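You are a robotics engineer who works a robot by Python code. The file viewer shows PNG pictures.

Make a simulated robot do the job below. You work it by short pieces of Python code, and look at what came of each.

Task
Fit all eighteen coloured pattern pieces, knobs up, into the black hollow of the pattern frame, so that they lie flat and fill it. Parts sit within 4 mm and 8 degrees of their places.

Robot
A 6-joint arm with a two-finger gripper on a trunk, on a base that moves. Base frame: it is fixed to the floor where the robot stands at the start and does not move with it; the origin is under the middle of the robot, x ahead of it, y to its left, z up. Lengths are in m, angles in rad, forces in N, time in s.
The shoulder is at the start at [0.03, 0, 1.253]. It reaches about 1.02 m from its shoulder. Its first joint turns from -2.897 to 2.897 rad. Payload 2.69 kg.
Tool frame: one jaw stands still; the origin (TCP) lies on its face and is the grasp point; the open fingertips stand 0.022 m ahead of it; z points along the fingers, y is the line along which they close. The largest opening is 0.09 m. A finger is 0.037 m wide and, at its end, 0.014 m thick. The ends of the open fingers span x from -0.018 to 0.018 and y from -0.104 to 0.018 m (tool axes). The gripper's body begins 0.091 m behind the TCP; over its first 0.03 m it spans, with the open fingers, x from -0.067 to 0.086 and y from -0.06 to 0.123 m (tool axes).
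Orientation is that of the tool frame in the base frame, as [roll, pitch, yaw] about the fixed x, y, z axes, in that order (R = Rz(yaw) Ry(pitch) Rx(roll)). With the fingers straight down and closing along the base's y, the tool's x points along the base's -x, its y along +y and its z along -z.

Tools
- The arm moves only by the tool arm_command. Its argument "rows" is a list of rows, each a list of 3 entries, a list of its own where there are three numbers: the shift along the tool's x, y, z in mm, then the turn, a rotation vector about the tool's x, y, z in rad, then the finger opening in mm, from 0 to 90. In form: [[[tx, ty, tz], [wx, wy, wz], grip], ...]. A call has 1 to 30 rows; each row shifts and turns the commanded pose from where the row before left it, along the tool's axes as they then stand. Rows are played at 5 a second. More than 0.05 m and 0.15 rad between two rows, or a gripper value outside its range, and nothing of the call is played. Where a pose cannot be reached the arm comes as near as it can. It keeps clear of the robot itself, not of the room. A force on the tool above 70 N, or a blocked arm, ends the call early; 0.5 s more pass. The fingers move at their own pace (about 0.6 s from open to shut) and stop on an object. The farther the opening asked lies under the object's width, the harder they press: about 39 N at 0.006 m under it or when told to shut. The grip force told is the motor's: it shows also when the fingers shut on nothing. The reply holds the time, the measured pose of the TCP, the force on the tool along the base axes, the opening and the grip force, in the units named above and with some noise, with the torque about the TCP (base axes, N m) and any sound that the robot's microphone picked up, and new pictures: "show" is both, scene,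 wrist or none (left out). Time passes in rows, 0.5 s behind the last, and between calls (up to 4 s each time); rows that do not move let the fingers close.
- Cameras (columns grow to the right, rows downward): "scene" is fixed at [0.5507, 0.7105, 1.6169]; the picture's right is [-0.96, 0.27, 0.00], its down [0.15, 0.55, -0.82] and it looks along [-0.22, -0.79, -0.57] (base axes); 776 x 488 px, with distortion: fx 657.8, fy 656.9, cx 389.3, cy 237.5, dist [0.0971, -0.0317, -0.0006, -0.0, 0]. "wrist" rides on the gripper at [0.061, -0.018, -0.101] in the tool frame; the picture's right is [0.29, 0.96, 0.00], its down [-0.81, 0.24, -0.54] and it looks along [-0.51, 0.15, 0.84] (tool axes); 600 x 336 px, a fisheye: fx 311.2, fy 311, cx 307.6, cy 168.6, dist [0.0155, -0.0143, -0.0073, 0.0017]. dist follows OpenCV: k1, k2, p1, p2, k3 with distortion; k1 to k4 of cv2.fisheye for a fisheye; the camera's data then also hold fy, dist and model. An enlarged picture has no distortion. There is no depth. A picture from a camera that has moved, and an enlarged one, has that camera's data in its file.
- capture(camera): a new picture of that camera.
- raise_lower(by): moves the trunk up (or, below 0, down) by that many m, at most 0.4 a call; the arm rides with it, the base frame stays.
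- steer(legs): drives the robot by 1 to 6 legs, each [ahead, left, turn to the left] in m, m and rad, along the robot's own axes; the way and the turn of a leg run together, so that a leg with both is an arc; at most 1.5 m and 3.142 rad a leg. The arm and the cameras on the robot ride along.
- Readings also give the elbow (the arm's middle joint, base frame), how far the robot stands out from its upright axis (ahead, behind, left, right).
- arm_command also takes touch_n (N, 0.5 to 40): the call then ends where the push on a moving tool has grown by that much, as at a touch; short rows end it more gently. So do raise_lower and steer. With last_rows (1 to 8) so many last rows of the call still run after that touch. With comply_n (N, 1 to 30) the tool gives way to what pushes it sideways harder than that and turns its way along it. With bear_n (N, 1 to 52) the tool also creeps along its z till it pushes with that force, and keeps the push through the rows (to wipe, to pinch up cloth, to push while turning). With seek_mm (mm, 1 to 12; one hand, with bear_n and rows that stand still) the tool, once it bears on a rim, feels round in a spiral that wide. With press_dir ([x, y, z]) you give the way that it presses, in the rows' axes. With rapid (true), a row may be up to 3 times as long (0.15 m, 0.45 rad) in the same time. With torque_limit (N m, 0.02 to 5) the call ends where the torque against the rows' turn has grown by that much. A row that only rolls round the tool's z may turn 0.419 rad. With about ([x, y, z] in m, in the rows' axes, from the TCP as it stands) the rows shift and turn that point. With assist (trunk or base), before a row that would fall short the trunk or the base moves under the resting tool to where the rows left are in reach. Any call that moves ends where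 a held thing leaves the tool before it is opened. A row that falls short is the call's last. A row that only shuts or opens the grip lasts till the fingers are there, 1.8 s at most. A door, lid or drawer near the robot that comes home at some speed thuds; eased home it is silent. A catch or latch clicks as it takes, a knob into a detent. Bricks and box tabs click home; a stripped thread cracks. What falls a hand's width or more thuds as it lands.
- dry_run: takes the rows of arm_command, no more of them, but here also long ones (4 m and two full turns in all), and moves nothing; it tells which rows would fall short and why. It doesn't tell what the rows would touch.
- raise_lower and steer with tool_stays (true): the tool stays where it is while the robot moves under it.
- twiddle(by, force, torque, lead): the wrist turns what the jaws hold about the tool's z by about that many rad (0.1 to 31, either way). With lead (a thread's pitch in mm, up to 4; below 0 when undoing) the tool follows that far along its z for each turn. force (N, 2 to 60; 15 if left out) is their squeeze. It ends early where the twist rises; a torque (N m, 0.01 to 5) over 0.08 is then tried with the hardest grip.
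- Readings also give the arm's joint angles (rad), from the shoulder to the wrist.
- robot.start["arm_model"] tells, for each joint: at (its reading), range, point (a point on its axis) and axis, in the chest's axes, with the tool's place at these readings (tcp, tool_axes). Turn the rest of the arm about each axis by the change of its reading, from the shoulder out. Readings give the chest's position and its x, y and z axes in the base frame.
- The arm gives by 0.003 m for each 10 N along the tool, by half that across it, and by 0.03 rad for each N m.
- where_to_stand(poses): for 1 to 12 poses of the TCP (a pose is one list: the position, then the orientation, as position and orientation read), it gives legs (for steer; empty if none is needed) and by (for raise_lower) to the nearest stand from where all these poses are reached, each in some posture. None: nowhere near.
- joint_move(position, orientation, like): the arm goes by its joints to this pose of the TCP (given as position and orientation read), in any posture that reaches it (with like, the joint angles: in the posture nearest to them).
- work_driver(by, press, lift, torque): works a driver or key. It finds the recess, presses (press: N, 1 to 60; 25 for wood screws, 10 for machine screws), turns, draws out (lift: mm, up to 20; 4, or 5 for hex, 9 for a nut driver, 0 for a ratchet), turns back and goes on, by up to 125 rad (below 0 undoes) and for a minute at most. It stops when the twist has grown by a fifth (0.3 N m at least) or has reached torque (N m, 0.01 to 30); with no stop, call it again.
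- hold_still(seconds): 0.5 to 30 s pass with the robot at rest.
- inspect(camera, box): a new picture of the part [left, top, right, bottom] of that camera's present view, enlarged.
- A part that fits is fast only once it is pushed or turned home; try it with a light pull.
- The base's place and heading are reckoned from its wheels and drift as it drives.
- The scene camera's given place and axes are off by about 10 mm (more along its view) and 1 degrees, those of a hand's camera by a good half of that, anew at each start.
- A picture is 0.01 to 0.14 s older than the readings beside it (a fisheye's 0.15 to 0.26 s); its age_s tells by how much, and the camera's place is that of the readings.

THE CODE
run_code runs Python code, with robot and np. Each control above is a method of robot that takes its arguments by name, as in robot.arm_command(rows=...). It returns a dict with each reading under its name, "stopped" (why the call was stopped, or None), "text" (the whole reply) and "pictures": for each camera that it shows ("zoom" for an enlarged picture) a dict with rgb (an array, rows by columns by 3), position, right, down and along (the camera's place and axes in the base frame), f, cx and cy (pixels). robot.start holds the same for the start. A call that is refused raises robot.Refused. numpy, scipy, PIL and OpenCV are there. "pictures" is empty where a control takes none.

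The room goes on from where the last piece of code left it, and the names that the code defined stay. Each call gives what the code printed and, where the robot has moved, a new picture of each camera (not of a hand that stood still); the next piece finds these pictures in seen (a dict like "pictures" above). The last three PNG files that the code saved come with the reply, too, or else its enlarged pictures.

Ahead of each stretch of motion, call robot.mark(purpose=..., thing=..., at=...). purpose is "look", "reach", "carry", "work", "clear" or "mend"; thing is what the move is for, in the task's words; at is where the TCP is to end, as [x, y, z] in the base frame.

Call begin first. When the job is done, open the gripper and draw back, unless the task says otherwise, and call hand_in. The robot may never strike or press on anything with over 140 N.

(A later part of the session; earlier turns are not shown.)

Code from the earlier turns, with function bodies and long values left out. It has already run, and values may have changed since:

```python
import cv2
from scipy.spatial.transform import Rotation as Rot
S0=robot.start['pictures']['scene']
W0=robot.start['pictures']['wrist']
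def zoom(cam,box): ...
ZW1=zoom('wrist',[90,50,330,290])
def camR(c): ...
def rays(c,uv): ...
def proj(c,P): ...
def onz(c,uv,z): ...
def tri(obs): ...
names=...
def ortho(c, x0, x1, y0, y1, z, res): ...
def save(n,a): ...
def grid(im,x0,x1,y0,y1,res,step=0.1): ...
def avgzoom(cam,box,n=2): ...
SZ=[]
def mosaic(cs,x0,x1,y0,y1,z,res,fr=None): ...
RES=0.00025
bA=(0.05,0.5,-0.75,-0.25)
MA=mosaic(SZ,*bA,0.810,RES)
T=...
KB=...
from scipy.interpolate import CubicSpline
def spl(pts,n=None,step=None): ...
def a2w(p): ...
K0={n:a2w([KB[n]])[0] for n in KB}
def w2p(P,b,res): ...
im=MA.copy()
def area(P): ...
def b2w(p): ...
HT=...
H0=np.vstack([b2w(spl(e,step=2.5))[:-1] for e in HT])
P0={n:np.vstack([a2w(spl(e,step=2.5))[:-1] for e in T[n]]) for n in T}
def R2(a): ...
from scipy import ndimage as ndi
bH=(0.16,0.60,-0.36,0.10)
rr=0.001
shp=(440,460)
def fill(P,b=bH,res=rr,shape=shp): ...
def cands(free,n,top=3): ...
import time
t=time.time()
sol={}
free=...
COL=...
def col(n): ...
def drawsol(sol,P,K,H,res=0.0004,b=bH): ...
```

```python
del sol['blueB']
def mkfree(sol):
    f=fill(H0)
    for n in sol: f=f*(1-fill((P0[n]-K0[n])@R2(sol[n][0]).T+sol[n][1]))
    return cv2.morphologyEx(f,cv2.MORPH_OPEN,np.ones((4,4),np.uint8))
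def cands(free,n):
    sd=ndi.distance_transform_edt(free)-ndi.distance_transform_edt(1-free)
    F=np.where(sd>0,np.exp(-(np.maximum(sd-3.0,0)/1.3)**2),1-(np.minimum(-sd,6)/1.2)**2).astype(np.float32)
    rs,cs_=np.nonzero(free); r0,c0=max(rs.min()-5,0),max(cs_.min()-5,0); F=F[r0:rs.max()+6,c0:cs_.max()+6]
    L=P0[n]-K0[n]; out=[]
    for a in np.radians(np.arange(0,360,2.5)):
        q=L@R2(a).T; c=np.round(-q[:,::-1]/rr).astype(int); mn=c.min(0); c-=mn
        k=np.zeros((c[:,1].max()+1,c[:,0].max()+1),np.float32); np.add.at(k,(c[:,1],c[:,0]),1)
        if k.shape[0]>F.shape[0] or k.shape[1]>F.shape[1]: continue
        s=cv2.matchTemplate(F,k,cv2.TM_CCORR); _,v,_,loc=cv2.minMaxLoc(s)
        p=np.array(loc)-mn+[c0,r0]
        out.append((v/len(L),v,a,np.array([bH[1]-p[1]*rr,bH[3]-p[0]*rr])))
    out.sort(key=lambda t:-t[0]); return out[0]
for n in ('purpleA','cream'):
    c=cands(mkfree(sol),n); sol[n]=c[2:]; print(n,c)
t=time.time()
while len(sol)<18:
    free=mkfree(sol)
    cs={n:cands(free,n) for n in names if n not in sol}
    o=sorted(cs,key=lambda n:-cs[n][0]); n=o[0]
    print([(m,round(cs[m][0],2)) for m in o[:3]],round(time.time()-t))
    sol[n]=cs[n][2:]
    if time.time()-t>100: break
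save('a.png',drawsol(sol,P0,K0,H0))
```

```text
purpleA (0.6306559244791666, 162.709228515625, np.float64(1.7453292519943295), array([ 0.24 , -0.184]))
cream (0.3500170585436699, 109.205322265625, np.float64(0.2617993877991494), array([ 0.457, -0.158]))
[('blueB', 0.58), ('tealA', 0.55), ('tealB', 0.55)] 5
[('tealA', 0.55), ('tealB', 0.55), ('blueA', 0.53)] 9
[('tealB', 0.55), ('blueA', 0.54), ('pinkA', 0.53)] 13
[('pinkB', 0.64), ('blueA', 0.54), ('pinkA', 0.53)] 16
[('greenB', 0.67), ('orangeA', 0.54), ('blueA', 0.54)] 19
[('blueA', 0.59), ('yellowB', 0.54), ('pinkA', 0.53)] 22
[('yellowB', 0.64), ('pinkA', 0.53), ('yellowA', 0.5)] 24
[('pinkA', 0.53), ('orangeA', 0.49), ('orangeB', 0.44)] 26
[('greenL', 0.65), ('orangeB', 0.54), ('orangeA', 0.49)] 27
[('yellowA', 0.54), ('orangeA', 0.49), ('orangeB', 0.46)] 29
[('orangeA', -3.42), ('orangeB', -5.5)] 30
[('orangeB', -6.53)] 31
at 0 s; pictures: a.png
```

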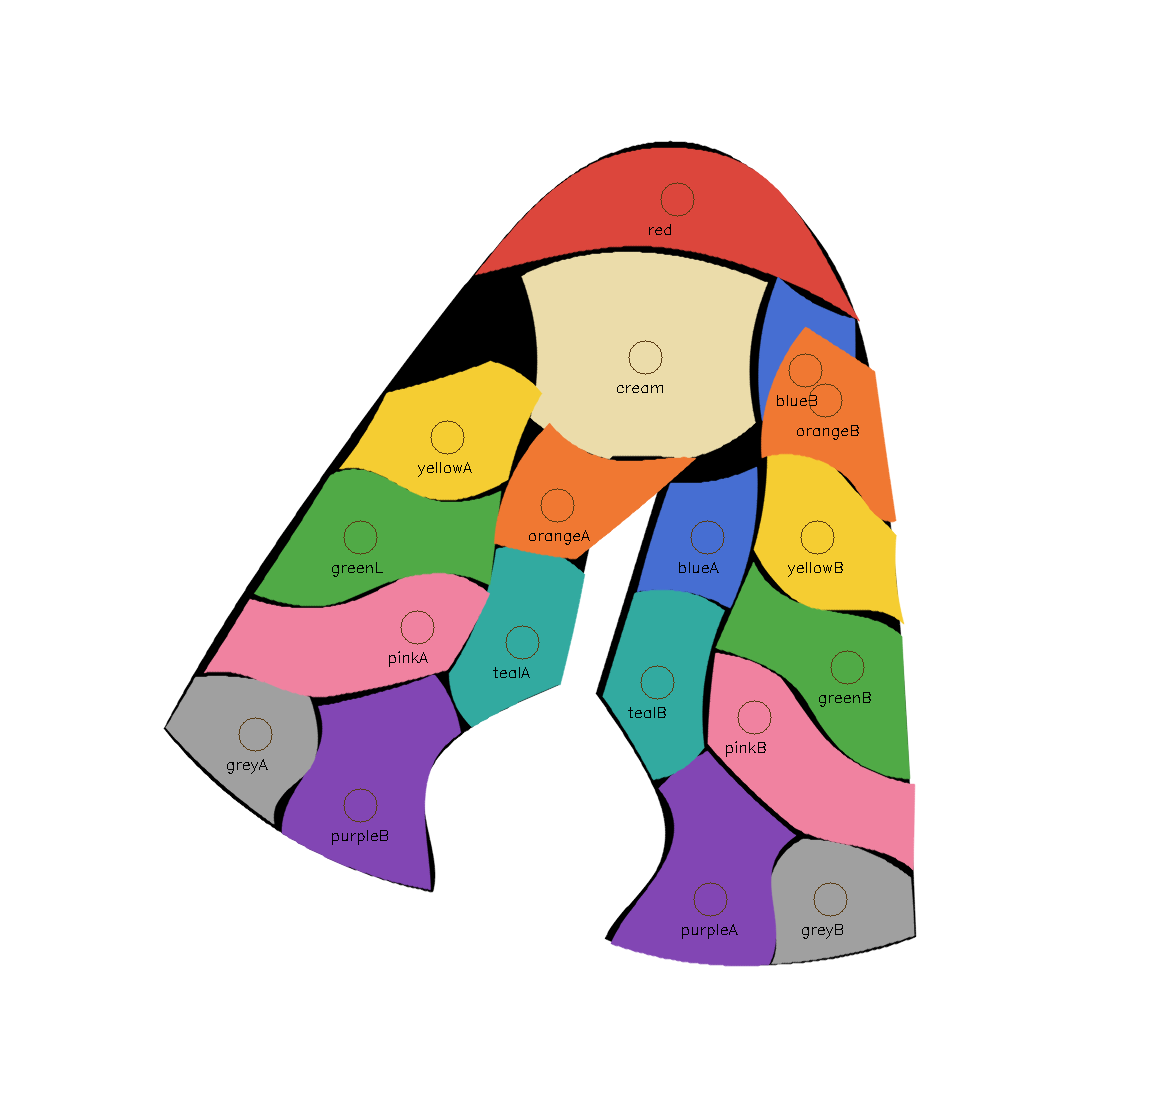

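```python
from scipy.optimize import least_squares
from scipy.spatial import cKDTree
def resample(P,step):
    Q=np.vstack([P,P[:1]]); s=np.r_[0,np.cumsum(np.linalg.norm(np.diff(Q,axis=0),axis=1))]
    t=np.linspace(0,s[-1],int(round(s[-1]/step)),endpoint=False)
    return np.c_[np.interp(t,s,Q[:,0]),np.interp(t,s,Q[:,1])]
def normals(P,k=1):
    t=np.roll(P,-k,0)-np.roll(P,k,0); t/=np.linalg.norm(t,axis=1)[:,None]
    return np.c_[t[:,1],-t[:,0]]   # outward for ccw
def relax(sol,P,K,H,gap=0.0015,gapw=0.001,iters=30,dmax=0.006,fixed=(),verbose=False):
    sol=dict(sol); ns=list(sol)
    Hh=resample(H if area(H)<0 else H[::-1],0.0003); Hn=normals(Hh,2)
    Ld={n:resample(P[n]-K[n],0.0003) for n in ns}; Nd={n:normals(Ld[n],2) for n in ns}
    for it in range(iters):
        Wd=[Ld[n]@R2(sol[n][0]).T+sol[n][1] for n in ns]+[Hh]; Wn=[Nd[n]@R2(sol[n][0]).T for n in ns]+[Hn]
        J=[];r=[];info=[]
        for i,n in enumerate(ns):
            oth=[j for j in range(len(ns)+1) if j!=i]
            Q=np.vstack([Wd[j] for j in oth]); Nq=np.vstack([Wn[j] for j in oth]); idq=np.concatenate([[j]*len(Wd[j]) for j in oth])
            p=Wd[i][::5]; npn=Wn[i][::5]
            d,k=cKDTree(Q).query(p)
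            ok=(d<dmax)&((npn*Nq[k]).sum(1)<-0.85)
            for pp,kk in zip(p[ok],k[ok]):
                nn=Nq[kk]; j=idq[kk]; g=(pp-Q[kk])@nn
                row=np.zeros(3*len(ns)); v=pp-sol[n][1]; row[3*i:3*i+3]=[nn[0],nn[1],nn[1]*v[0]-nn[0]*v[1]]
                if j<len(ns):
                    v=Q[kk]-sol[ns[j]][1]; row[3*j:3*j+3]=[-nn[0],-nn[1],-(nn[1]*v[0]-nn[0]*v[1])]
                e=g-(gap if j<len(ns) else gapw); w=(1 if j<len(ns) else 1.41)/np.sqrt(1+(e/0.0015)**2)
                J.append(row*w); r.append(e*w); info.append((i,j,g))
        J=np.array(J); r=np.array(r); D=np.tile([1,1,0.03**2],len(ns))*0.5
        for n in fixed:
            if n in ns: D[3*ns.index(n):3*ns.index(n)+3]*=1e9
        x=-np.linalg.solve(J.T@J+np.diag(D),J.T@r)
        for i,n in enumerate(ns): sol[n]=(sol[n][0]+x[3*i+2],sol[n][1]+x[3*i:3*i+2])
    info=np.array(info); wall=info[:,1]==len(ns)
    print('gap pp %.2f sd %.2f  wall %.2f sd %.2f'%(info[~wall,2].mean()*1e3,info[~wall,2].std()*1e3,info[wall,2].mean()*1e3,info[wall,2].std()*1e3))
    return sol,info
for n in ('orangeA','orangeB','blueB','yellowA'): del sol[n]
sol['cream']=(sol['cream'][0],sol['cream'][1]+[-0.003,0.004])
sol,_=relax(sol,P0,K0,H0,iters=8)
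while len(sol)<18:
    free=mkfree(sol)
    cs={n:cands(free,n) for n in names if n not in sol}
    o=sorted(cs,key=lambda n:-cs[n][0]); n=o[0]
    print([(m,round(cs[m][0],2)) for m in o[:3]])
    sol[n]=cs[n][2:]
sol,_=relax(sol,P0,K0,H0,iters=15)
save('a.png',drawsol(sol,P0,K0,H0))
for n in sol: print(n,K0[n].round(3),sol[n][1].round(3),round((np.degrees(sol[n][0])+180)%360-180))
```

```text
gap pp 1.67 sd 1.09  wall 1.12 sd 0.60
[('blueB', 0.81), ('orangeB', 0.72), ('orangeA', 0.65)]
[('orangeB', 0.72), ('yellowA', 0.71), ('orangeA', 0.66)]
[('yellowA', 0.71), ('orangeA', 0.66)]
[('orangeA', -1.79)]
gap pp 1.38 sd 1.08  wall 1.03 sd 0.63
red [ 0.21  -0.355] [ 0.52  -0.171] -2
greyB [ 0.319 -0.338] [ 0.241 -0.232] 16
purpleB [ 0.269 -0.557] [ 0.279 -0.044] 153
greyA [ 0.375 -0.442] [ 0.305 -0.002] 139
purpleA [ 0.13 -0.57] [ 0.241 -0.183] 100
cream [ 0.162 -0.487] [ 0.453 -0.165] 0
tealA [ 0.24  -0.636] [ 0.344 -0.107] 78
tealB [ 0.332 -0.494] [ 0.329 -0.162] 97
pinkB [ 0.262 -0.4  ] [ 0.314 -0.2  ] 148
greenB [ 0.177 -0.61 ] [ 0.334 -0.237] 143
blueA [ 0.296 -0.619] [ 0.387 -0.182] 72
yellowB [ 0.306 -0.43 ] [ 0.384 -0.224] 137
pinkA [ 0.355 -0.584] [ 0.348 -0.064] 24
greenL [ 0.332 -0.666] [ 0.384 -0.041] -88
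blueB [ 0.36  -0.377] [ 0.4   -0.119] -85
orangeB [ 0.427 -0.373] [ 0.44  -0.229] 68
yellowA [ 0.249 -0.482] [ 0.423 -0.076] -163
orangeA [ 0.417 -0.516] [ 0.474 -0.103] 56
at 0 s; pictures: a.png
```

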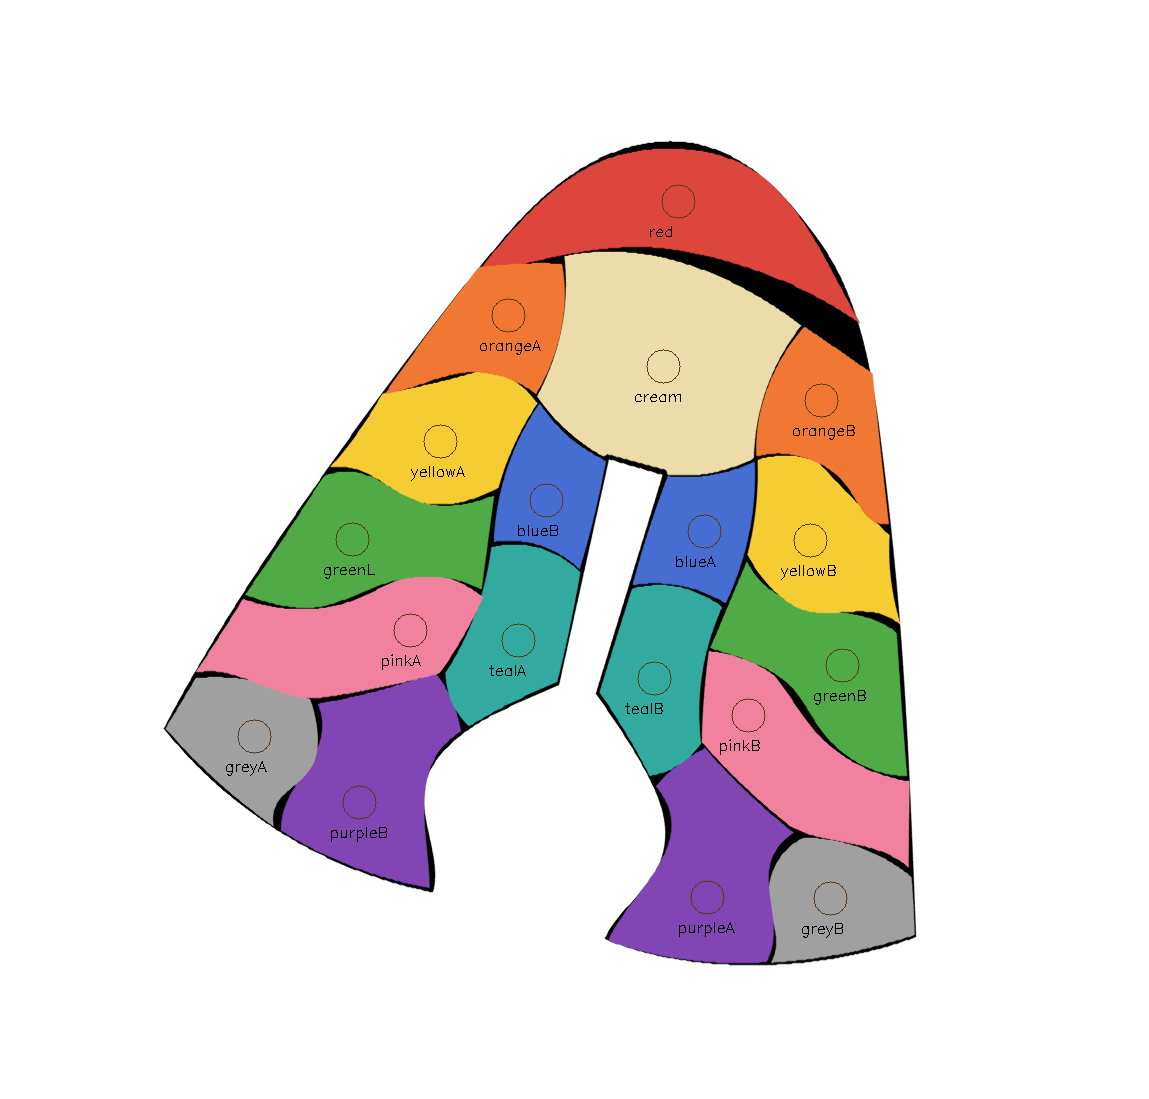

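```python
G=zoom('scene',[440,0,620,115])
G2=zoom('scene',[200,60,400,260])
G3=zoom('wrist',[0,0,600,336])
```

```text
at 0 s; pictures: 022_zoom.png, 023_zoom.png, 024_zoom.png
```

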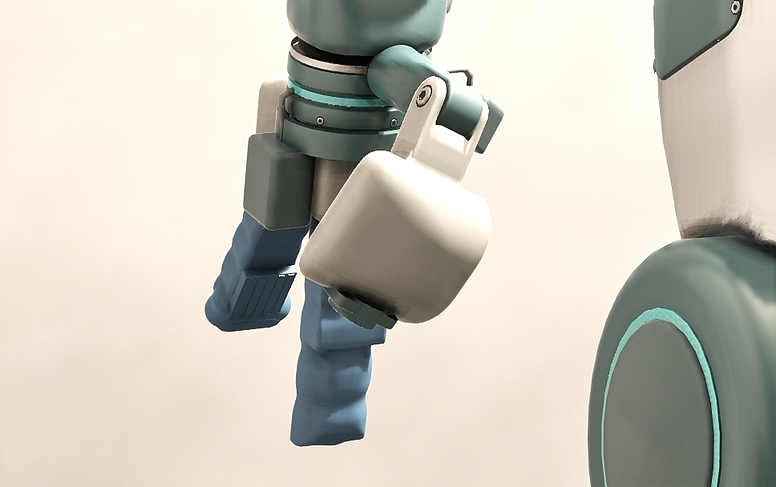

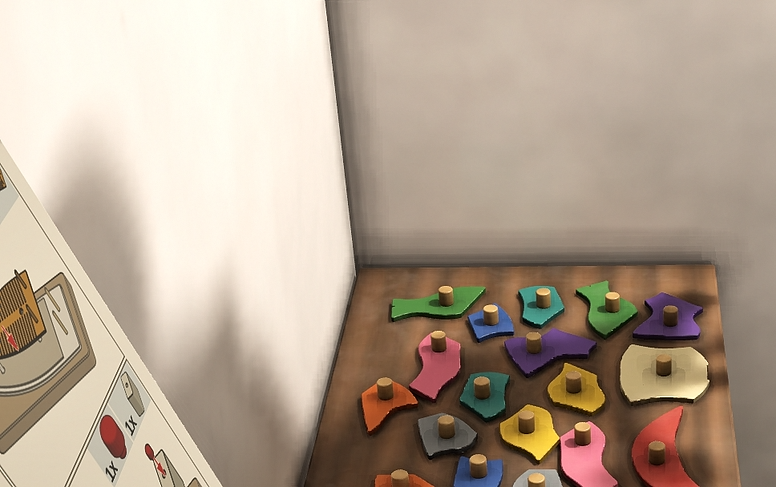

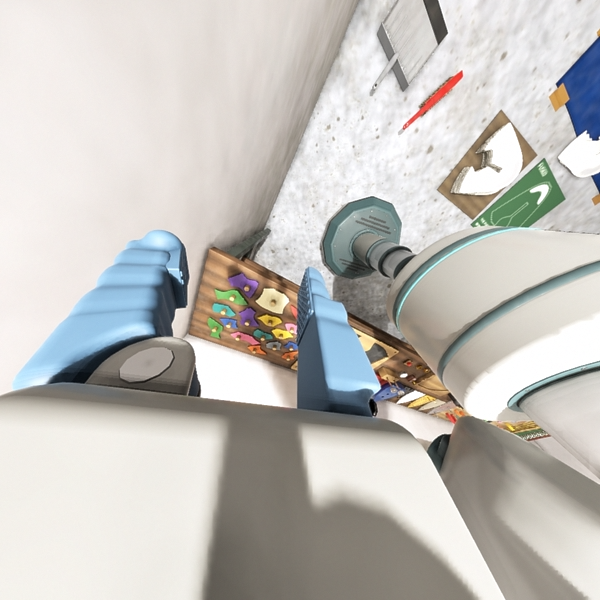

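```python
b=(-1.2,0.6,-1.0,0.8)
save('a.png',np.hstack([grid(mosaic([W0],*b,0.0,0.002),*b,0.002,0.2),grid(mosaic([S0],*b,0.0,0.002),*b,0.002,0.2)]))
def Rtool(phi,pitch=0.0):
    x=np.array([np.cos(phi),np.sin(phi),0]); z=np.array([0,0,-1.]); R=np.array([x,np.cross(z,x),z]).T
    return R@Rot.from_rotvec([0,pitch,0]).as_matrix()
def rpy(R): return Rot.from_matrix(R).as_euler('xyz').tolist()
for nm,p in (('purpleB',[0.279,-0.044,0.835]),('greyA',[0.305,-0.002,0.835]),('greyAhi',[0.305,-0.002,0.9]),('greenL',[0.332,-0.666,0.835])):
    for phi in (0,90,180,270):
        r=robot.where_to_stand(poses=[p+rpy(Rtool(np.radians(phi)))]); print(nm,phi,r['text'][:200].replace('\n',' '))
```

```text
purpleB 0 legs: [] by: 0.0
purpleB 90 legs: [] by: 0.0
purpleB 180 legs: [] by: 0.0
purpleB 270 legs: [[-0.075, 0.0, 0.0]] by: 0.0
greyA 0 legs: [[0.0, -0.075, 0.0]] by: 0.0
greyA 90 legs: [] by: 0.0
greyA 180 legs: [] by: 0.0
greyA 270 legs: [] by: 0.0
greyAhi 0 legs: [[0.0, 0.075, 0.0]] by: 0.0
greyAhi 90 legs: [] by: 0.1
greyAhi 180 legs: [] by: 0.1
greyAhi 270 legs: [] by: 0.1
greenL 0 legs: [[0.0, -0.15, 0.0]] by: 0.0
greenL 90 legs: [[0.0, -0.15, 0.0]] by: 0.0
greenL 180 legs: [[0.0, -0.15, 0.0]] by: 0.0
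greenL 270 legs: [[0.0, -0.15, 0.0]] by: 0.0
at 0 s; pictures: scene, wrist, a.png
```

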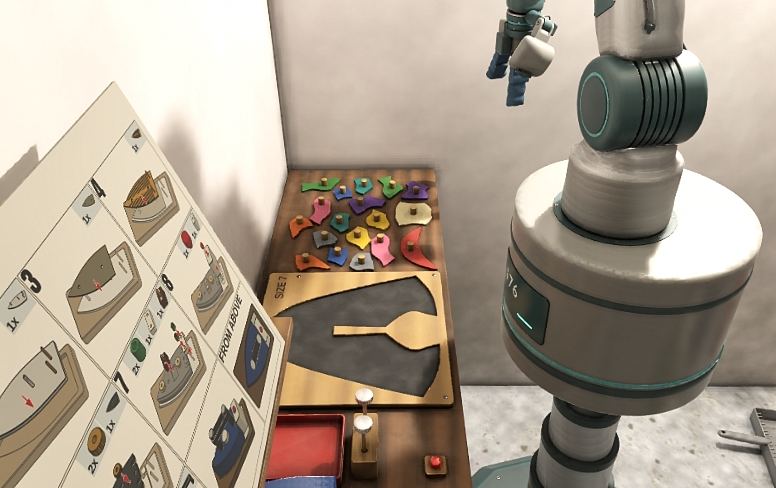

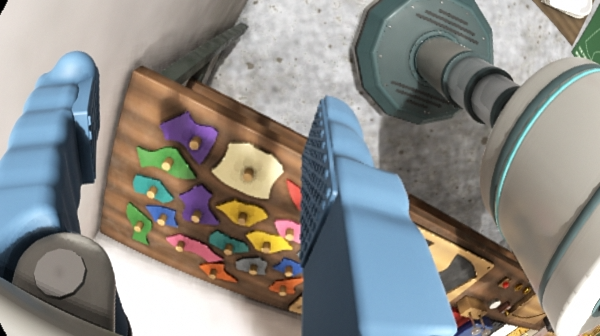

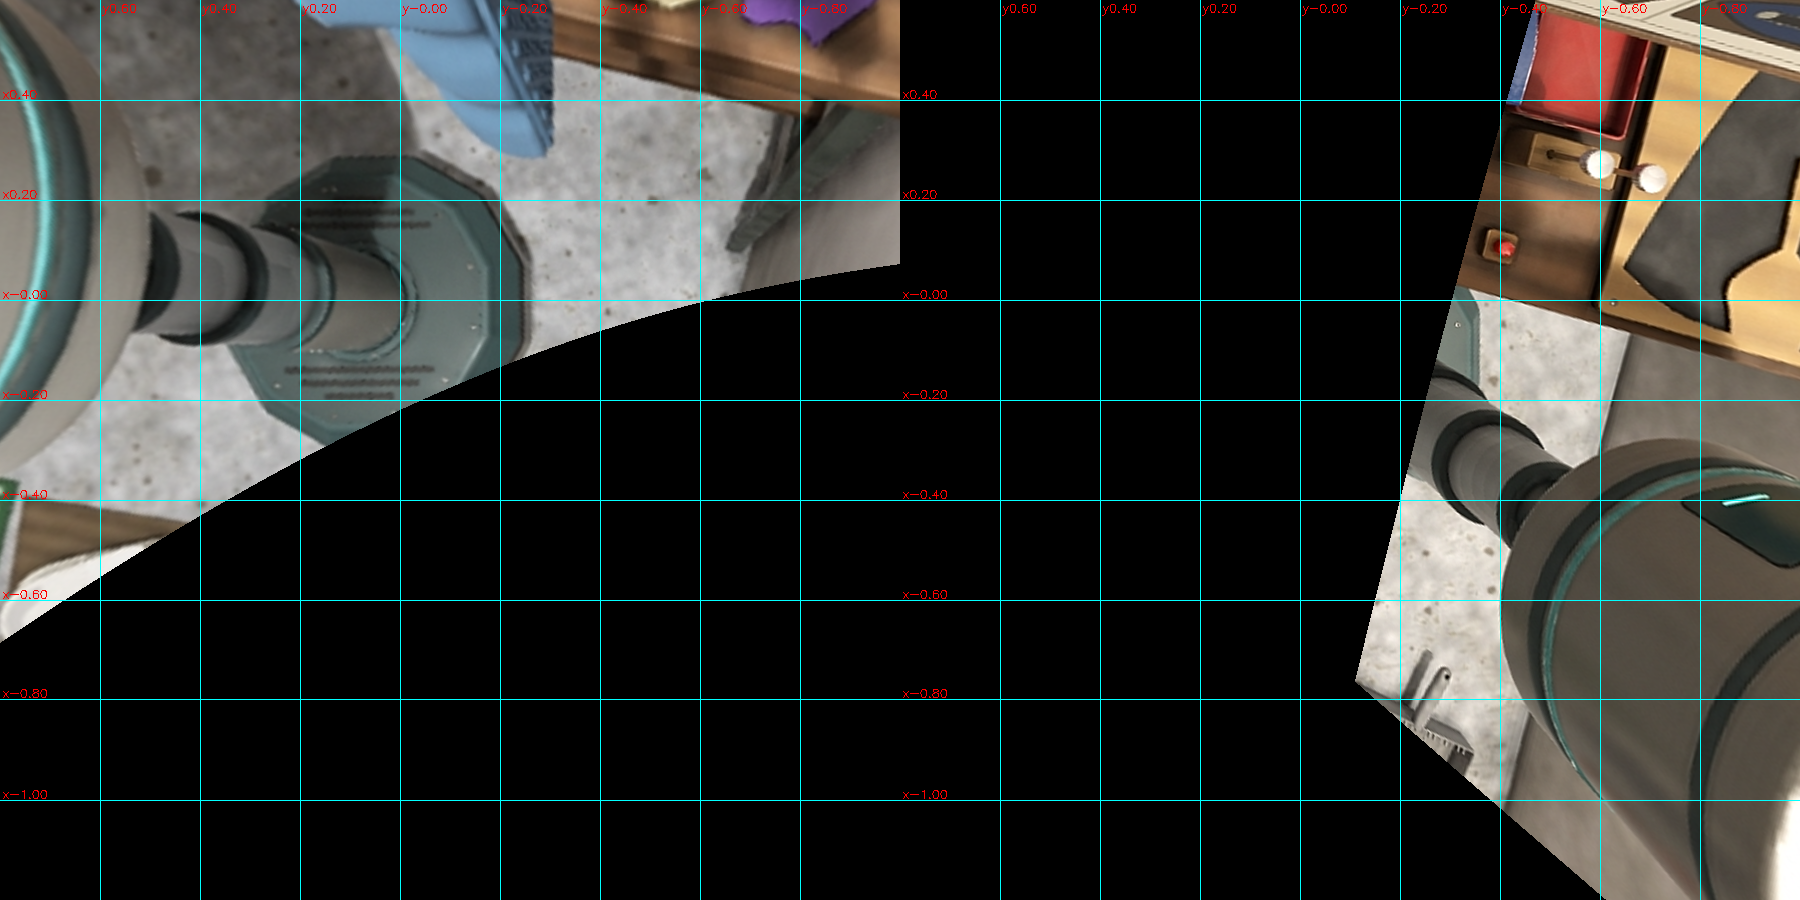

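```python
print(onz(G3,[(403,132),(462,72),(370,97),(440,192),(472,222),(548,98)],0.0).round(2))
def pose(r): return np.array(r['position']),Rot.from_euler('xyz',r['orientation']).as_matrix()
p,R=pose(robot.start)
G=zoom('scene',[450,-20,610,120]) if False else G
im=cv2.resize(G['rgb'],None,fx=2,fy=2,interpolation=cv2.INTER_CUBIC)
def box(im,c,p,R,x,y,z,colr,s=2,off=(0,0)):
    C=np.array([[a,b,d] for a in x for b in y for d in z]); uv=(proj(c,C@R.T+p)+off)*s
    for i in range(8):
        for j in range(i):
            if bin(i^j).count('1')==1: cv2.line(im,tuple(uv[i].astype(int)),tuple(uv[j].astype(int)),colr,1,cv2.LINE_AA)
box(im,G,p,R,(-0.067,0.086),(-0.06,0.123),(-0.091,-0.121),(255,0,0))
box(im,G,p,R,(-0.018,0.018),(0,0.014),(0.022,0),(0,160,0))
box(im,G,p,R,(-0.018,0.018),(-0.09,-0.104),(0.022,0),(0,160,0))
box(im,G,p,R,(0.056,0.066),(-0.023,-0.013),(-0.106,-0.096),(0,0,255))
save('a.png',im)
im=cv2.resize(W0['rgb'],None,fx=2.5,fy=2.5,interpolation=cv2.INTER_CUBIC)
box(im,W0,p,R,(-0.018,0.018),(0,0.014),(0.022,0),(255,0,0),2.5)
box(im,W0,p,R,(-0.018,0.018),(-0.09,-0.104),(0.022,0),(255,0,0),2.5)
save('b.png',im)
```

```text
[[-0.61 -0.02  0.  ]
 [-0.86  0.12  0.  ]
 [-0.66 -0.27  0.  ]
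 [-0.45  0.4   0.  ]
 [-0.38  0.77  0.  ]
 [-0.93  0.63  0.  ]]
at 0 s; pictures: a.png, b.png
```

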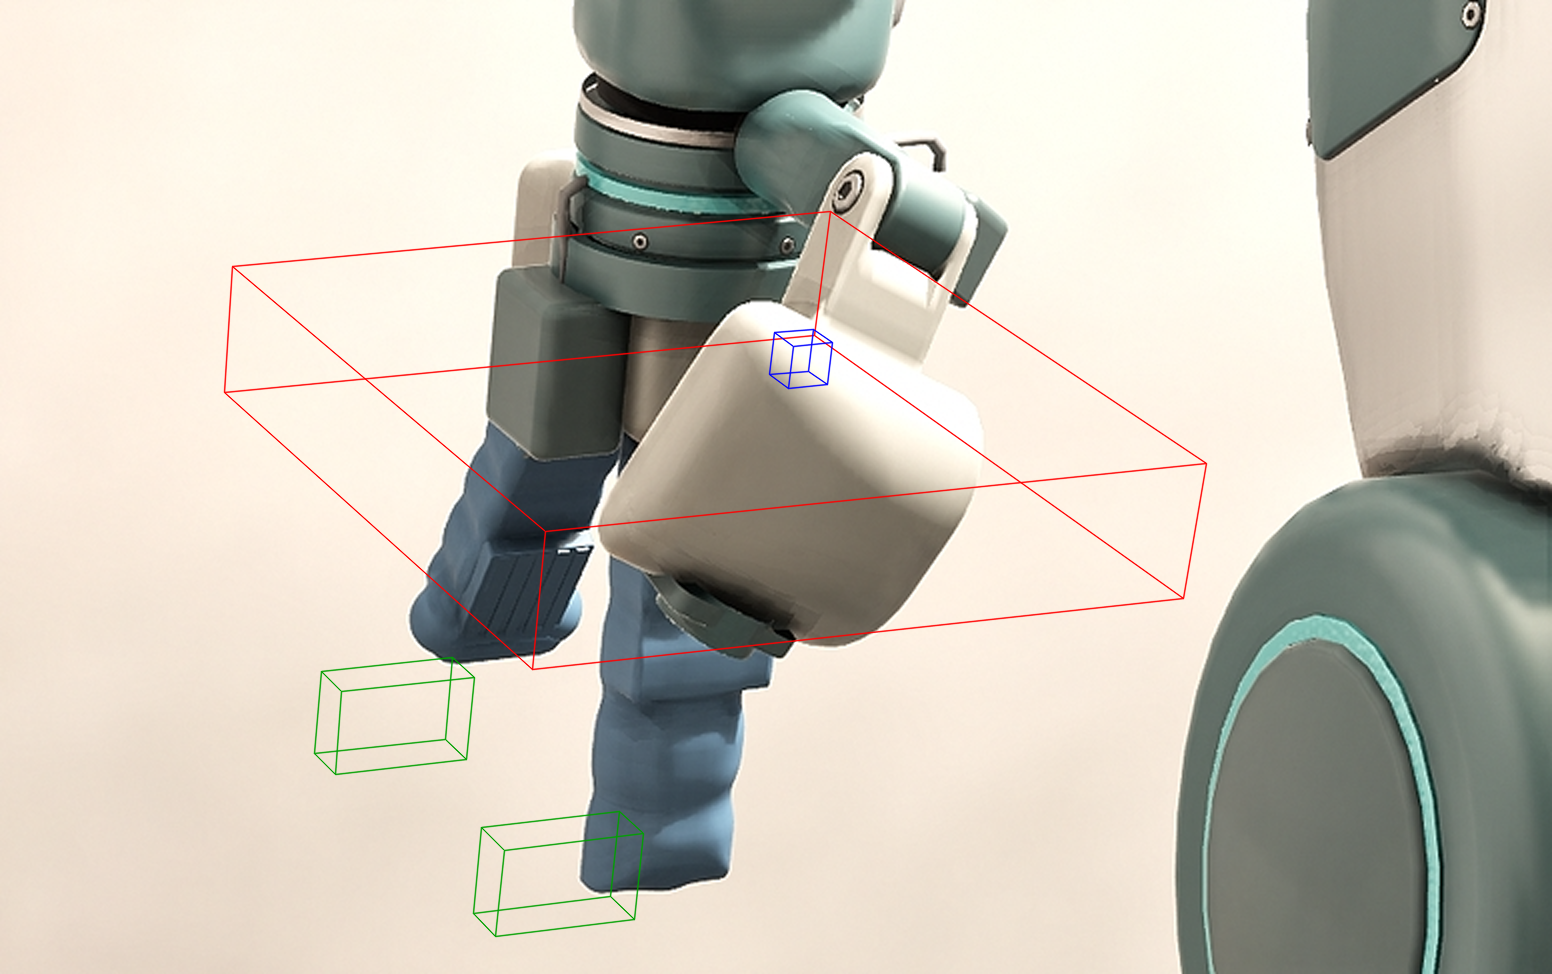

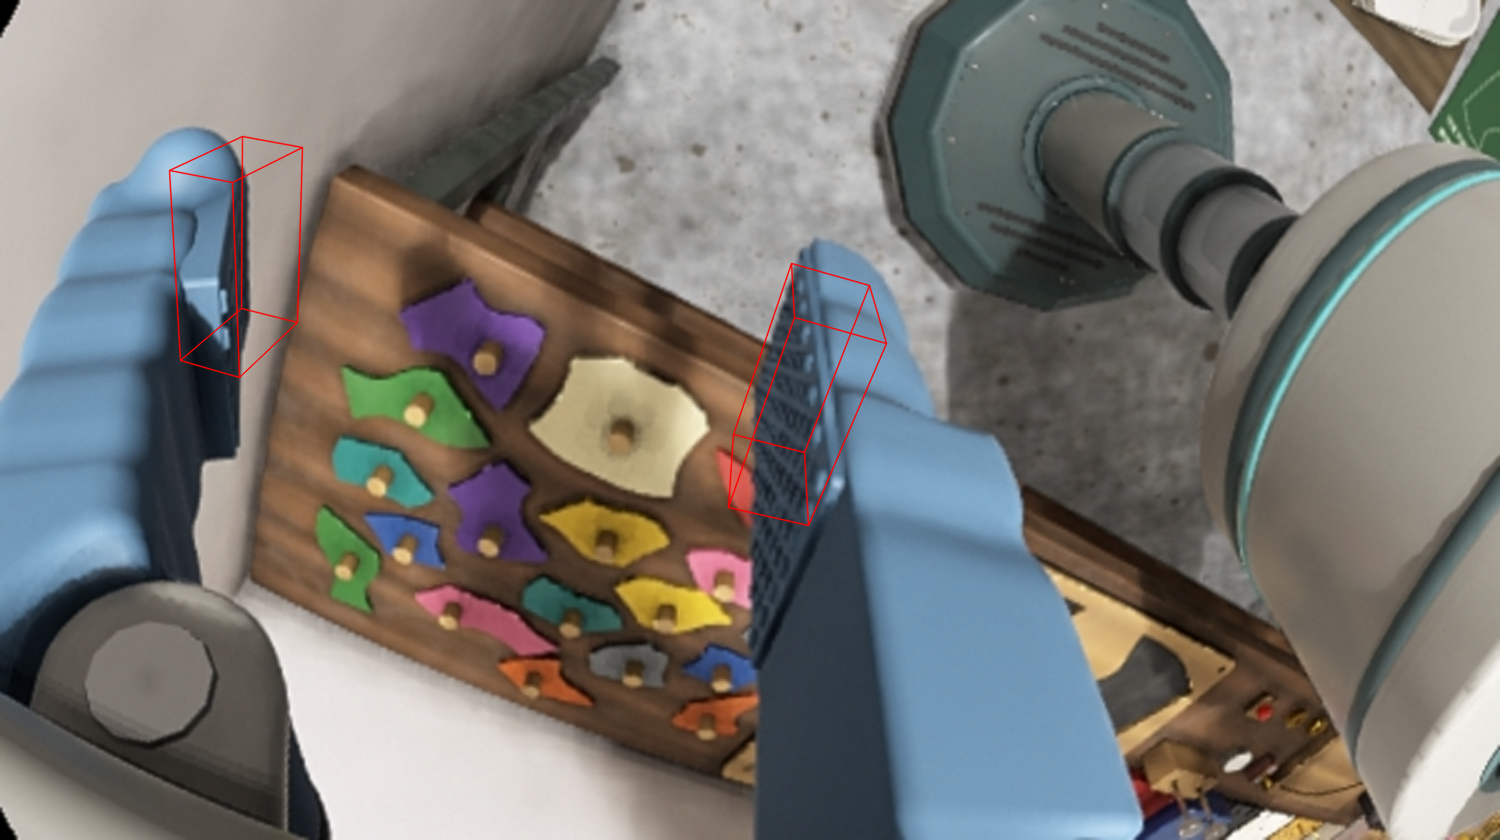

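```python
LOG=[]
ST={'r':robot.start}
def cur(): return pose(ST['r'])
def path_rows(p0,R0,wps,g0,vmax=0.042,wmax=0.135,blend=0.03,ease=True):
    """wps: list of (p,R,grip). Smooth path with rounded corners, eased at both ends."""
    ps=[np.array(p0)]+[np.array(w[0],float) for w in wps]; Rs=[R0]+[w[1] for w in wps]; gs=[g0]+[w[2] for w in wps]
    P=[ps[0]];Q=[Rs[0]];Gp=[gs[0]];S=[0.]
    for i in range(len(wps)):
        rv=wps[i][3] if len(wps[i])>3 else Rot.from_matrix(Rs[i].T@Rs[i+1]).as_rotvec()
        c=max(np.linalg.norm(ps[i+1]-ps[i])/vmax,np.linalg.norm(rv)/wmax,1e-3); m=max(2,int(c*40))
        for t in np.arange(1,m+1)/m:
            P.append(ps[i]+t*(ps[i+1]-ps[i])); Q.append(Rs[i]@Rot.from_rotvec(rv*t).as_matrix()); Gp.append(gs[i]+t*(gs[i+1]-gs[i])); S.append(S[-1]+c/m)
    P=np.array(P);S=np.array(S)
    if len(wps)>1 and blend>0:
        k=int(blend/vmax*40); pad=np.vstack([2*P[0]-P[1:k+1][::-1],P,2*P[-1]-P[-k-1:-1][::-1]]) if len(P)>k+2 else None
        if pad is not None and k>0:
            ker=np.hanning(2*k+3)[1:-1]; ker/=ker.sum(); P=np.array([np.convolve(pad[:,j],ker,'valid') for j in range(3)]).T
    L=S[-1]
    n=int(np.ceil(L+(1.6 if ease else 0))); n=max(n,1)
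    v=np.ones(n)
    if ease:
        for j,f in enumerate((0.4,0.8)):
            if j<n: v[j]=min(v[j],f); v[-1-j]=min(v[-1-j],f)
    s=np.cumsum(v)/v.sum()*L
    from scipy.spatial.transform import Slerp
    sl=Slerp(S,Rot.from_matrix(np.array(Q)))
    rows=[];pp=P[0];RR=R0
    for t in s:
        t=min(t,S[-1]); pn=np.array([np.interp(t,S,P[:,j]) for j in range(3)]); Rn=sl(t).as_matrix()
        rows.append([((RR.T@(pn-pp))*1e3).tolist(),Rot.from_matrix(RR.T@Rn).as_rotvec().tolist(),float(np.interp(t,S,Gp))]); pp,RR=pn,Rn
    return rows
def brief(r):
    print('t',r.get('time_s'),'p',r['position'],'rpy',r['orientation'],'F',r['contact_force'],'gap',r['finger_gap'],'gf',r['grip_force'],'stopped:',r['stopped'])
def cmd(rows,**kw):
    r=robot.arm_command(rows=rows,**kw); ST['r']=r; ST['g']=rows[-1][2]; LOG.append((rows,kw,{k:v for k,v in r.items() if k!='pictures'})); brief(r); return r
ST['g']=90
p,R=cur()
tgt=[0.17,-0.43,1.05]
rows=path_rows(p,R,[(tgt,Rtool(np.radians(170)),90)],90)
print(len(rows),robot.dry_run(rows=rows)['text'])
robot.mark(purpose='reach',thing='light grey pattern piece',at=tgt)
r=cmd(rows); print(r['text'])
```

```text
7 every row is in reach
t 2.5 p [0.1714, -0.4283, 1.051] rpy [-3.139, 0.0, 2.968] F [-0.3, -0.7, 0.9] gap 0.0901 gf 0.1 stopped: None
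time_s: 2.5
position: [0.1714, -0.4283, 1.051]
orientation: [-3.139, 0.0, 2.968]
contact_force: [-0.3, -0.7, 0.9]
wrist_torque: [0.03, -0.03, 0.0]
finger_gap: 0.0901
grip_force: 0.1
joint angles: [1.253, 0.487, 0.0, 2.126, -0.002, 0.525, -1.079]
elbow: [0.0988, -0.214, 1.5959]
joints allow a turn about the tool's z of: [4.014, -1.92]
trunk travel left (down, up): [-0.322, 0.218]
robot x, y, heading: [0.0045, 0.003, 0.007]
stands out: [0.27, 0.27, 0.27, 0.537]
chest position: [0.0005, -0.0012, 1.2534]
chest axes: [[1.0, 0.0001, -0.0011], [-0.0001, 1.0, 0.0022], [0.0011, -0.0022, 1.0]]
at 2 s; pictures: scene, wrist
```

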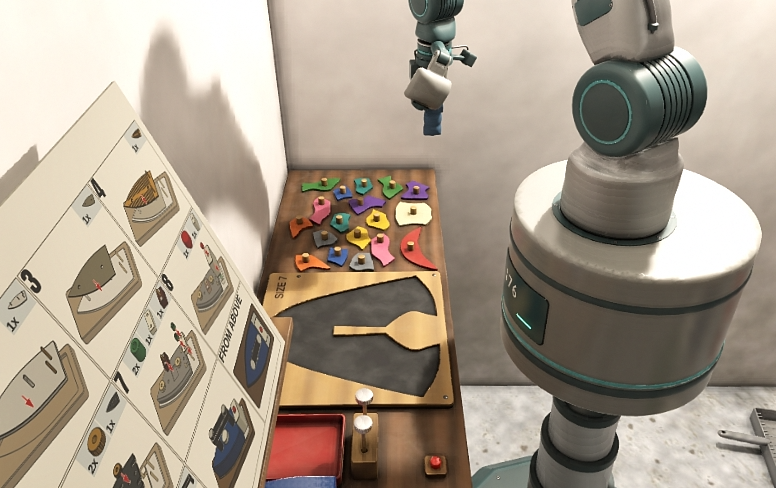

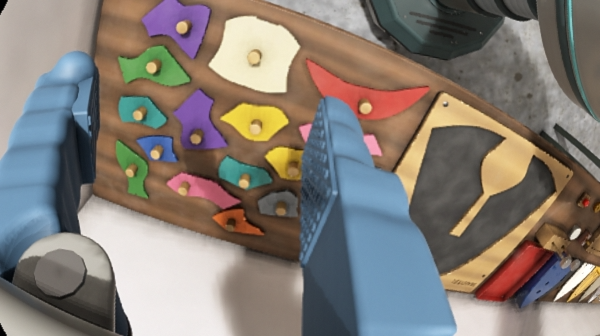

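```python
VIEWS={}
def grab(name,boxes):
    ts=[zoom('wrist',b) for b in boxes]
    VIEWS[name]={'tiles':ts,'r':{k:v for k,v in ST['r'].items() if k!='pictures'}}
    return ts
VIEWS['start']={'tiles':[zoomed for zoomed in [ZW1]],'r':{k:v for k,v in robot.start.items() if k!='pictures'}}
bx=[[x,y,x+100,y+100] for y in (0,75,150) for x in (100,175,250,325)]+[[x,y,x+110,y+110] for y in (80,150,215) for x in (385,470)]
ts=grab('v1',bx)
for t in ts[:5]: print(t['position'],t['along'],t['right'],t['f'],t['rgb'].shape)
r=robot.inspect(camera='scene',box=[370,0,530,140]); print(r.keys())
save('c.png',r['pictures']['zoom']['rgb'])
save('a.png',mosaic(ts,0.05,0.5,-0.75,-0.25,0.810,0.0004))
save('b.png',mosaic(ts,0.15,0.65,-0.4,0.1,0.810,0.0004))
```

```text
[ 0.1082 -0.4359  1.1517] [ 0.5315  0.0615 -0.8448] [-0.1195  0.9928 -0.003 ] 1125.7 (600, 600, 3)
[ 0.1082 -0.4359  1.1517] [ 0.5315  0.0615 -0.8448] [-0.1195  0.9928 -0.003 ] 1427.2 (600, 600, 3)
[ 0.1082 -0.4359  1.1517] [ 0.5315  0.0615 -0.8448] [-0.1195  0.9928 -0.003 ] 1565.2 (600, 600, 3)
[ 0.1082 -0.4359  1.1517] [ 0.5315  0.0615 -0.8448] [-0.1195  0.9928 -0.003 ] 1462.9 (600, 600, 3)
[ 0.1082 -0.4359  1.1517] [ 0.5315  0.0615 -0.8448] [-0.1195  0.9928 -0.003 ] 1317.9 (600, 600, 3)
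dict_keys(['stopped', 'text', '3.53 times; it has an f, cx and cy of its own', 'pictures'])
at 2 s; pictures: c.png, a.png, b.png
```

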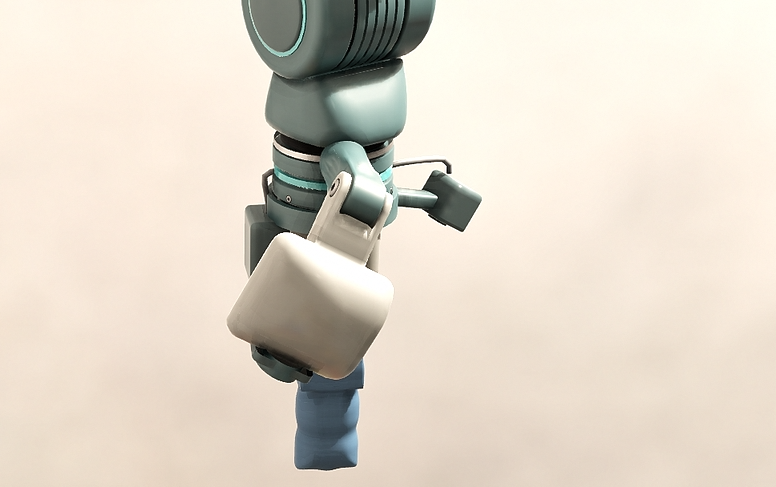

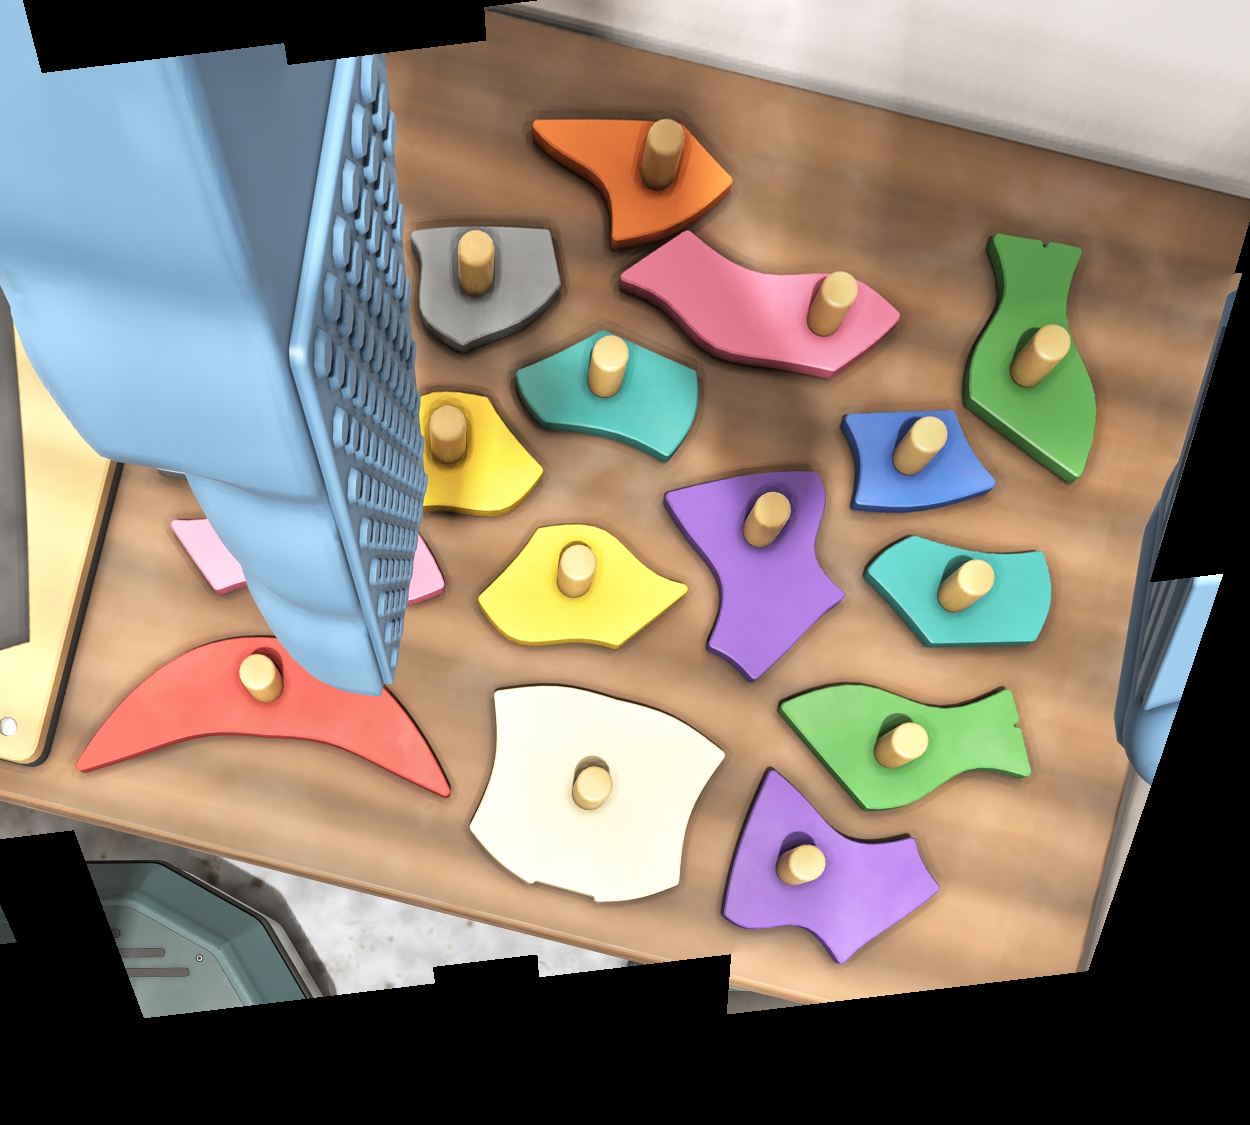

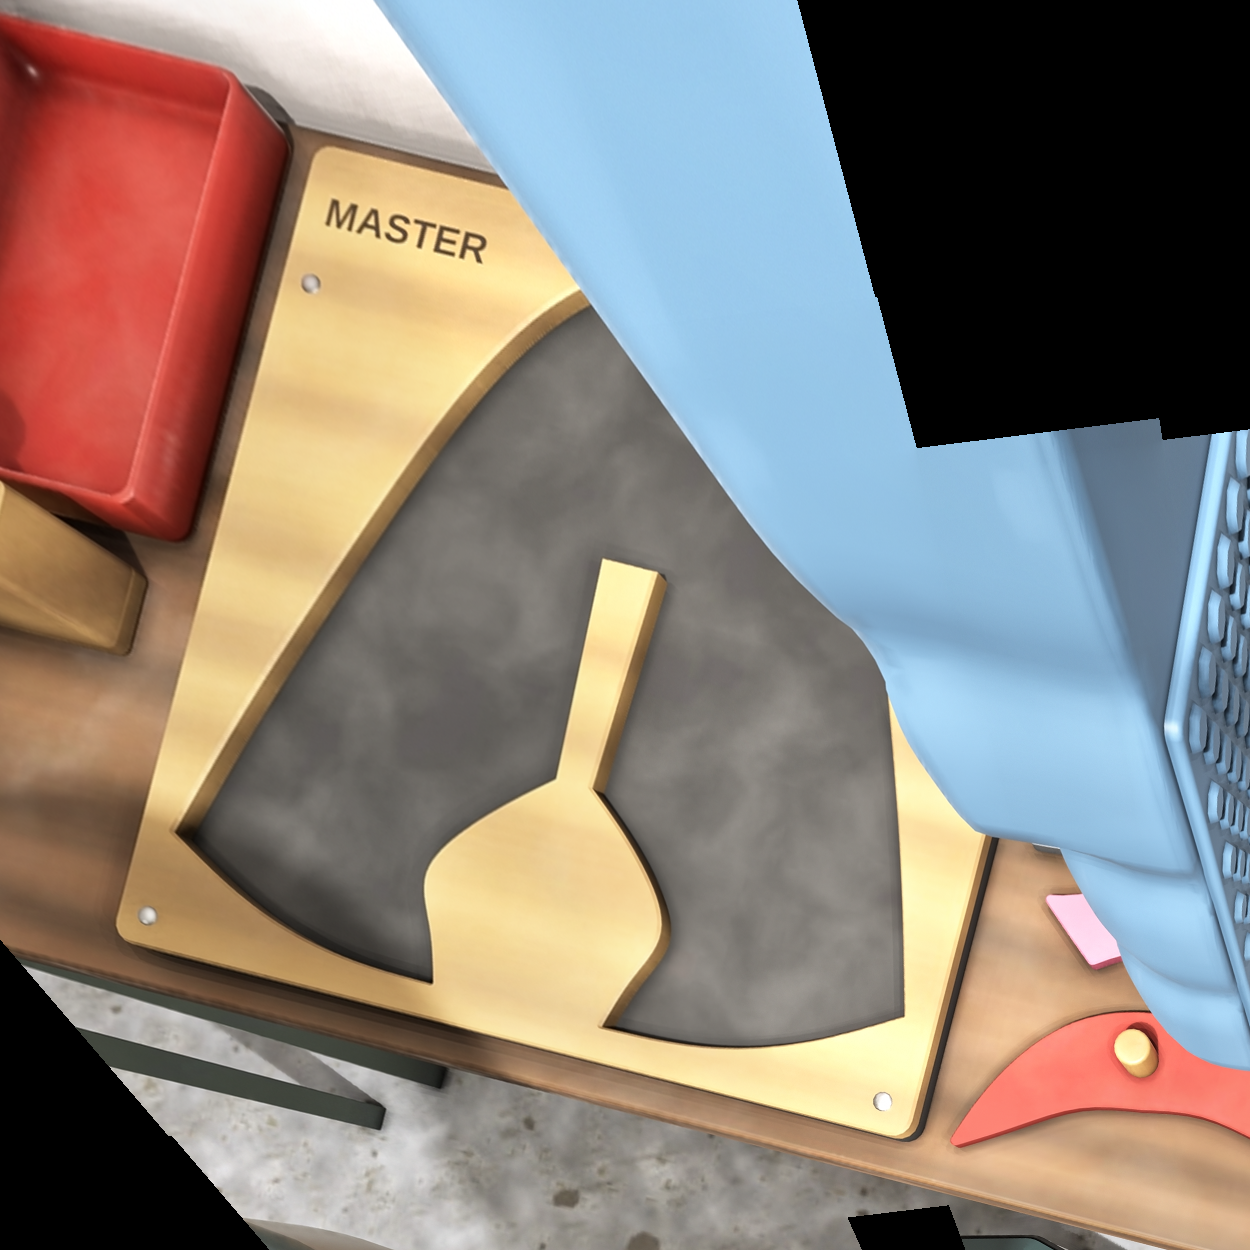

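```python
robot.mark(purpose='reach',thing='light grey pattern piece',at=[0.171,-0.428,1.051])
r=robot.steer(legs=[[-0.15,-0.17,0.0]],tool_stays=True); ST['r']=r; print(r['text'])
```

```text
time_s: 7.5
position: [0.1717, -0.4271, 1.0503]
orientation: [-3.138, -0.002, 2.972]
contact_force: [0.0, -1.2, 0.5]
wrist_torque: [0.02, -0.01, 0.0]
finger_gap: 0.0901
grip_force: 0.1
joint angles: [0.726, 0.394, 0.0, 2.309, -0.005, 0.435, -0.548]
elbow: [0.0224, -0.2954, 1.6128]
trunk travel left (down, up): [-0.322, 0.218]
robot x, y, heading: [-0.1492, -0.1655, 0.001]
stands out: [0.42, 0.27, 0.27, 0.367]
chest position: [-0.1497, -0.1705, 1.2534]
chest axes: [[1.0, 0.003, -0.002], [-0.003, 1.0, 0.0015], [0.002, -0.0015, 1.0]]
at 8 s; pictures: scene, wrist
```

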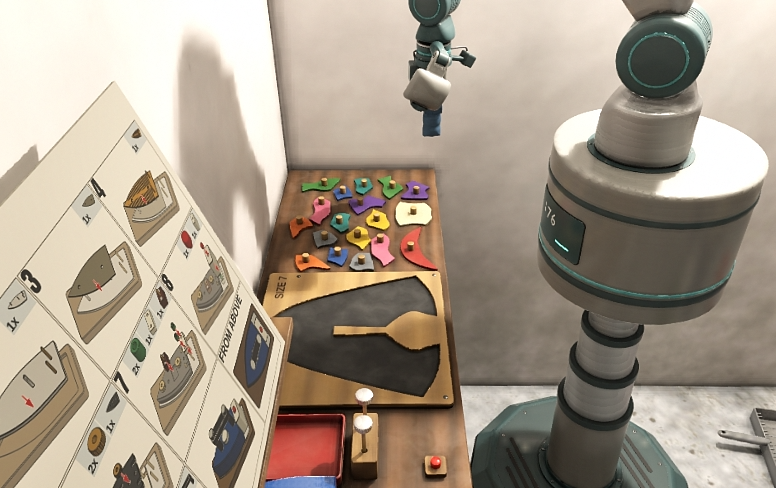

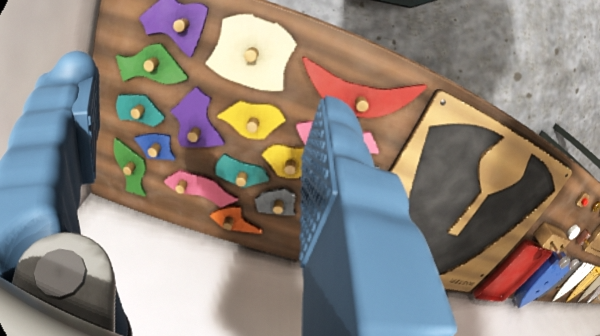

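```python
ts=grab('v2',[[x,y,x+90,y+90] for y in (-5,60,125,170) for x in (95,160,225,290,350)]+[[x,y,x+100,y+100] for y in (80,150,215) for x in (385,470)])
p,R=cur()
tgt=[0.325,-0.325,0.98]
rows=path_rows(p,R,[(tgt,Rtool(np.radians(195)),90)],90)
print(len(rows),robot.dry_run(rows=rows)['text'])
robot.mark(purpose='reach',thing='light grey pattern piece',at=tgt)
r=cmd(rows)
ts=grab('v3',[[x,y,x+100,y+100] for y in (-5,70,145,220) for x in (90,165,240,315,390,465)])
save('a.png',mosaic(ts,0.12,0.6,-0.65,-0.0,0.805,0.0004))
save('b.png',ts[8]['rgb']);save('c.png',ts[2]['rgb'])
```

```text
Traceback (most recent call last):
  File "code16", line 2, in <module>
    ts=grab('v2',[[x,y,x+90,y+90] for y in (-5,60,125,170) for x in (95,160,225,290,350)]+[[x,y,x+100,y+100] for y in (80,150,215) for x in (385,470)])
  File "code14", line 4, in grab
    ts=[zoom('wrist',b) for b in boxes]
        ~~~~^^^^^^^^^^^
  File "code2", line 7, in zoom
    return robot.inspect(camera=cam,box=[int(b) for b in box])['pictures']['zoom']
           ~~~~~~~~~~~~~^^^^^^^^^^^^^^^^^^^^^^^^^^^^^^^^^^^^^^
Refused: -5 is not a number from 0 to 336
at 8 s; pictures: none, as the robot has not moved
```

```python
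ts=grab('v2',[[x,y,x+90,y+90] for y in (0,60,125,170) for x in (95,160,225,290,350)]+[[x,y,x+100,y+100] for y in (80,150,215) for x in (385,470)])
p,R=cur()
tgt=[0.325,-0.325,0.98]
rows=path_rows(p,R,[(tgt,Rtool(np.radians(195)),90)],90)
print(len(rows),robot.dry_run(rows=rows)['text'])
robot.mark(purpose='reach',thing='light grey pattern piece',at=tgt)
r=cmd(rows)
ts=grab('v3',[[x,y,x+100,y+100] for y in (0,70,145,220) for x in (90,165,240,315,390,465)])
save('a.png',mosaic(ts,0.12,0.6,-0.65,-0.0,0.805,0.0004))
save('b.png',ts[8]['rgb']);save('c.png',ts[2]['rgb'])
```

```text
7 every row is in reach
t 9.5 p [0.3234, -0.3248, 0.9786] rpy [-3.139, 0.002, -2.877] F [-0.3, -0.3, 0.4] gap 0.0901 gf 0.0 stopped: None
at 10 s; pictures: scene, wrist, a.png, b.png, c.png
```

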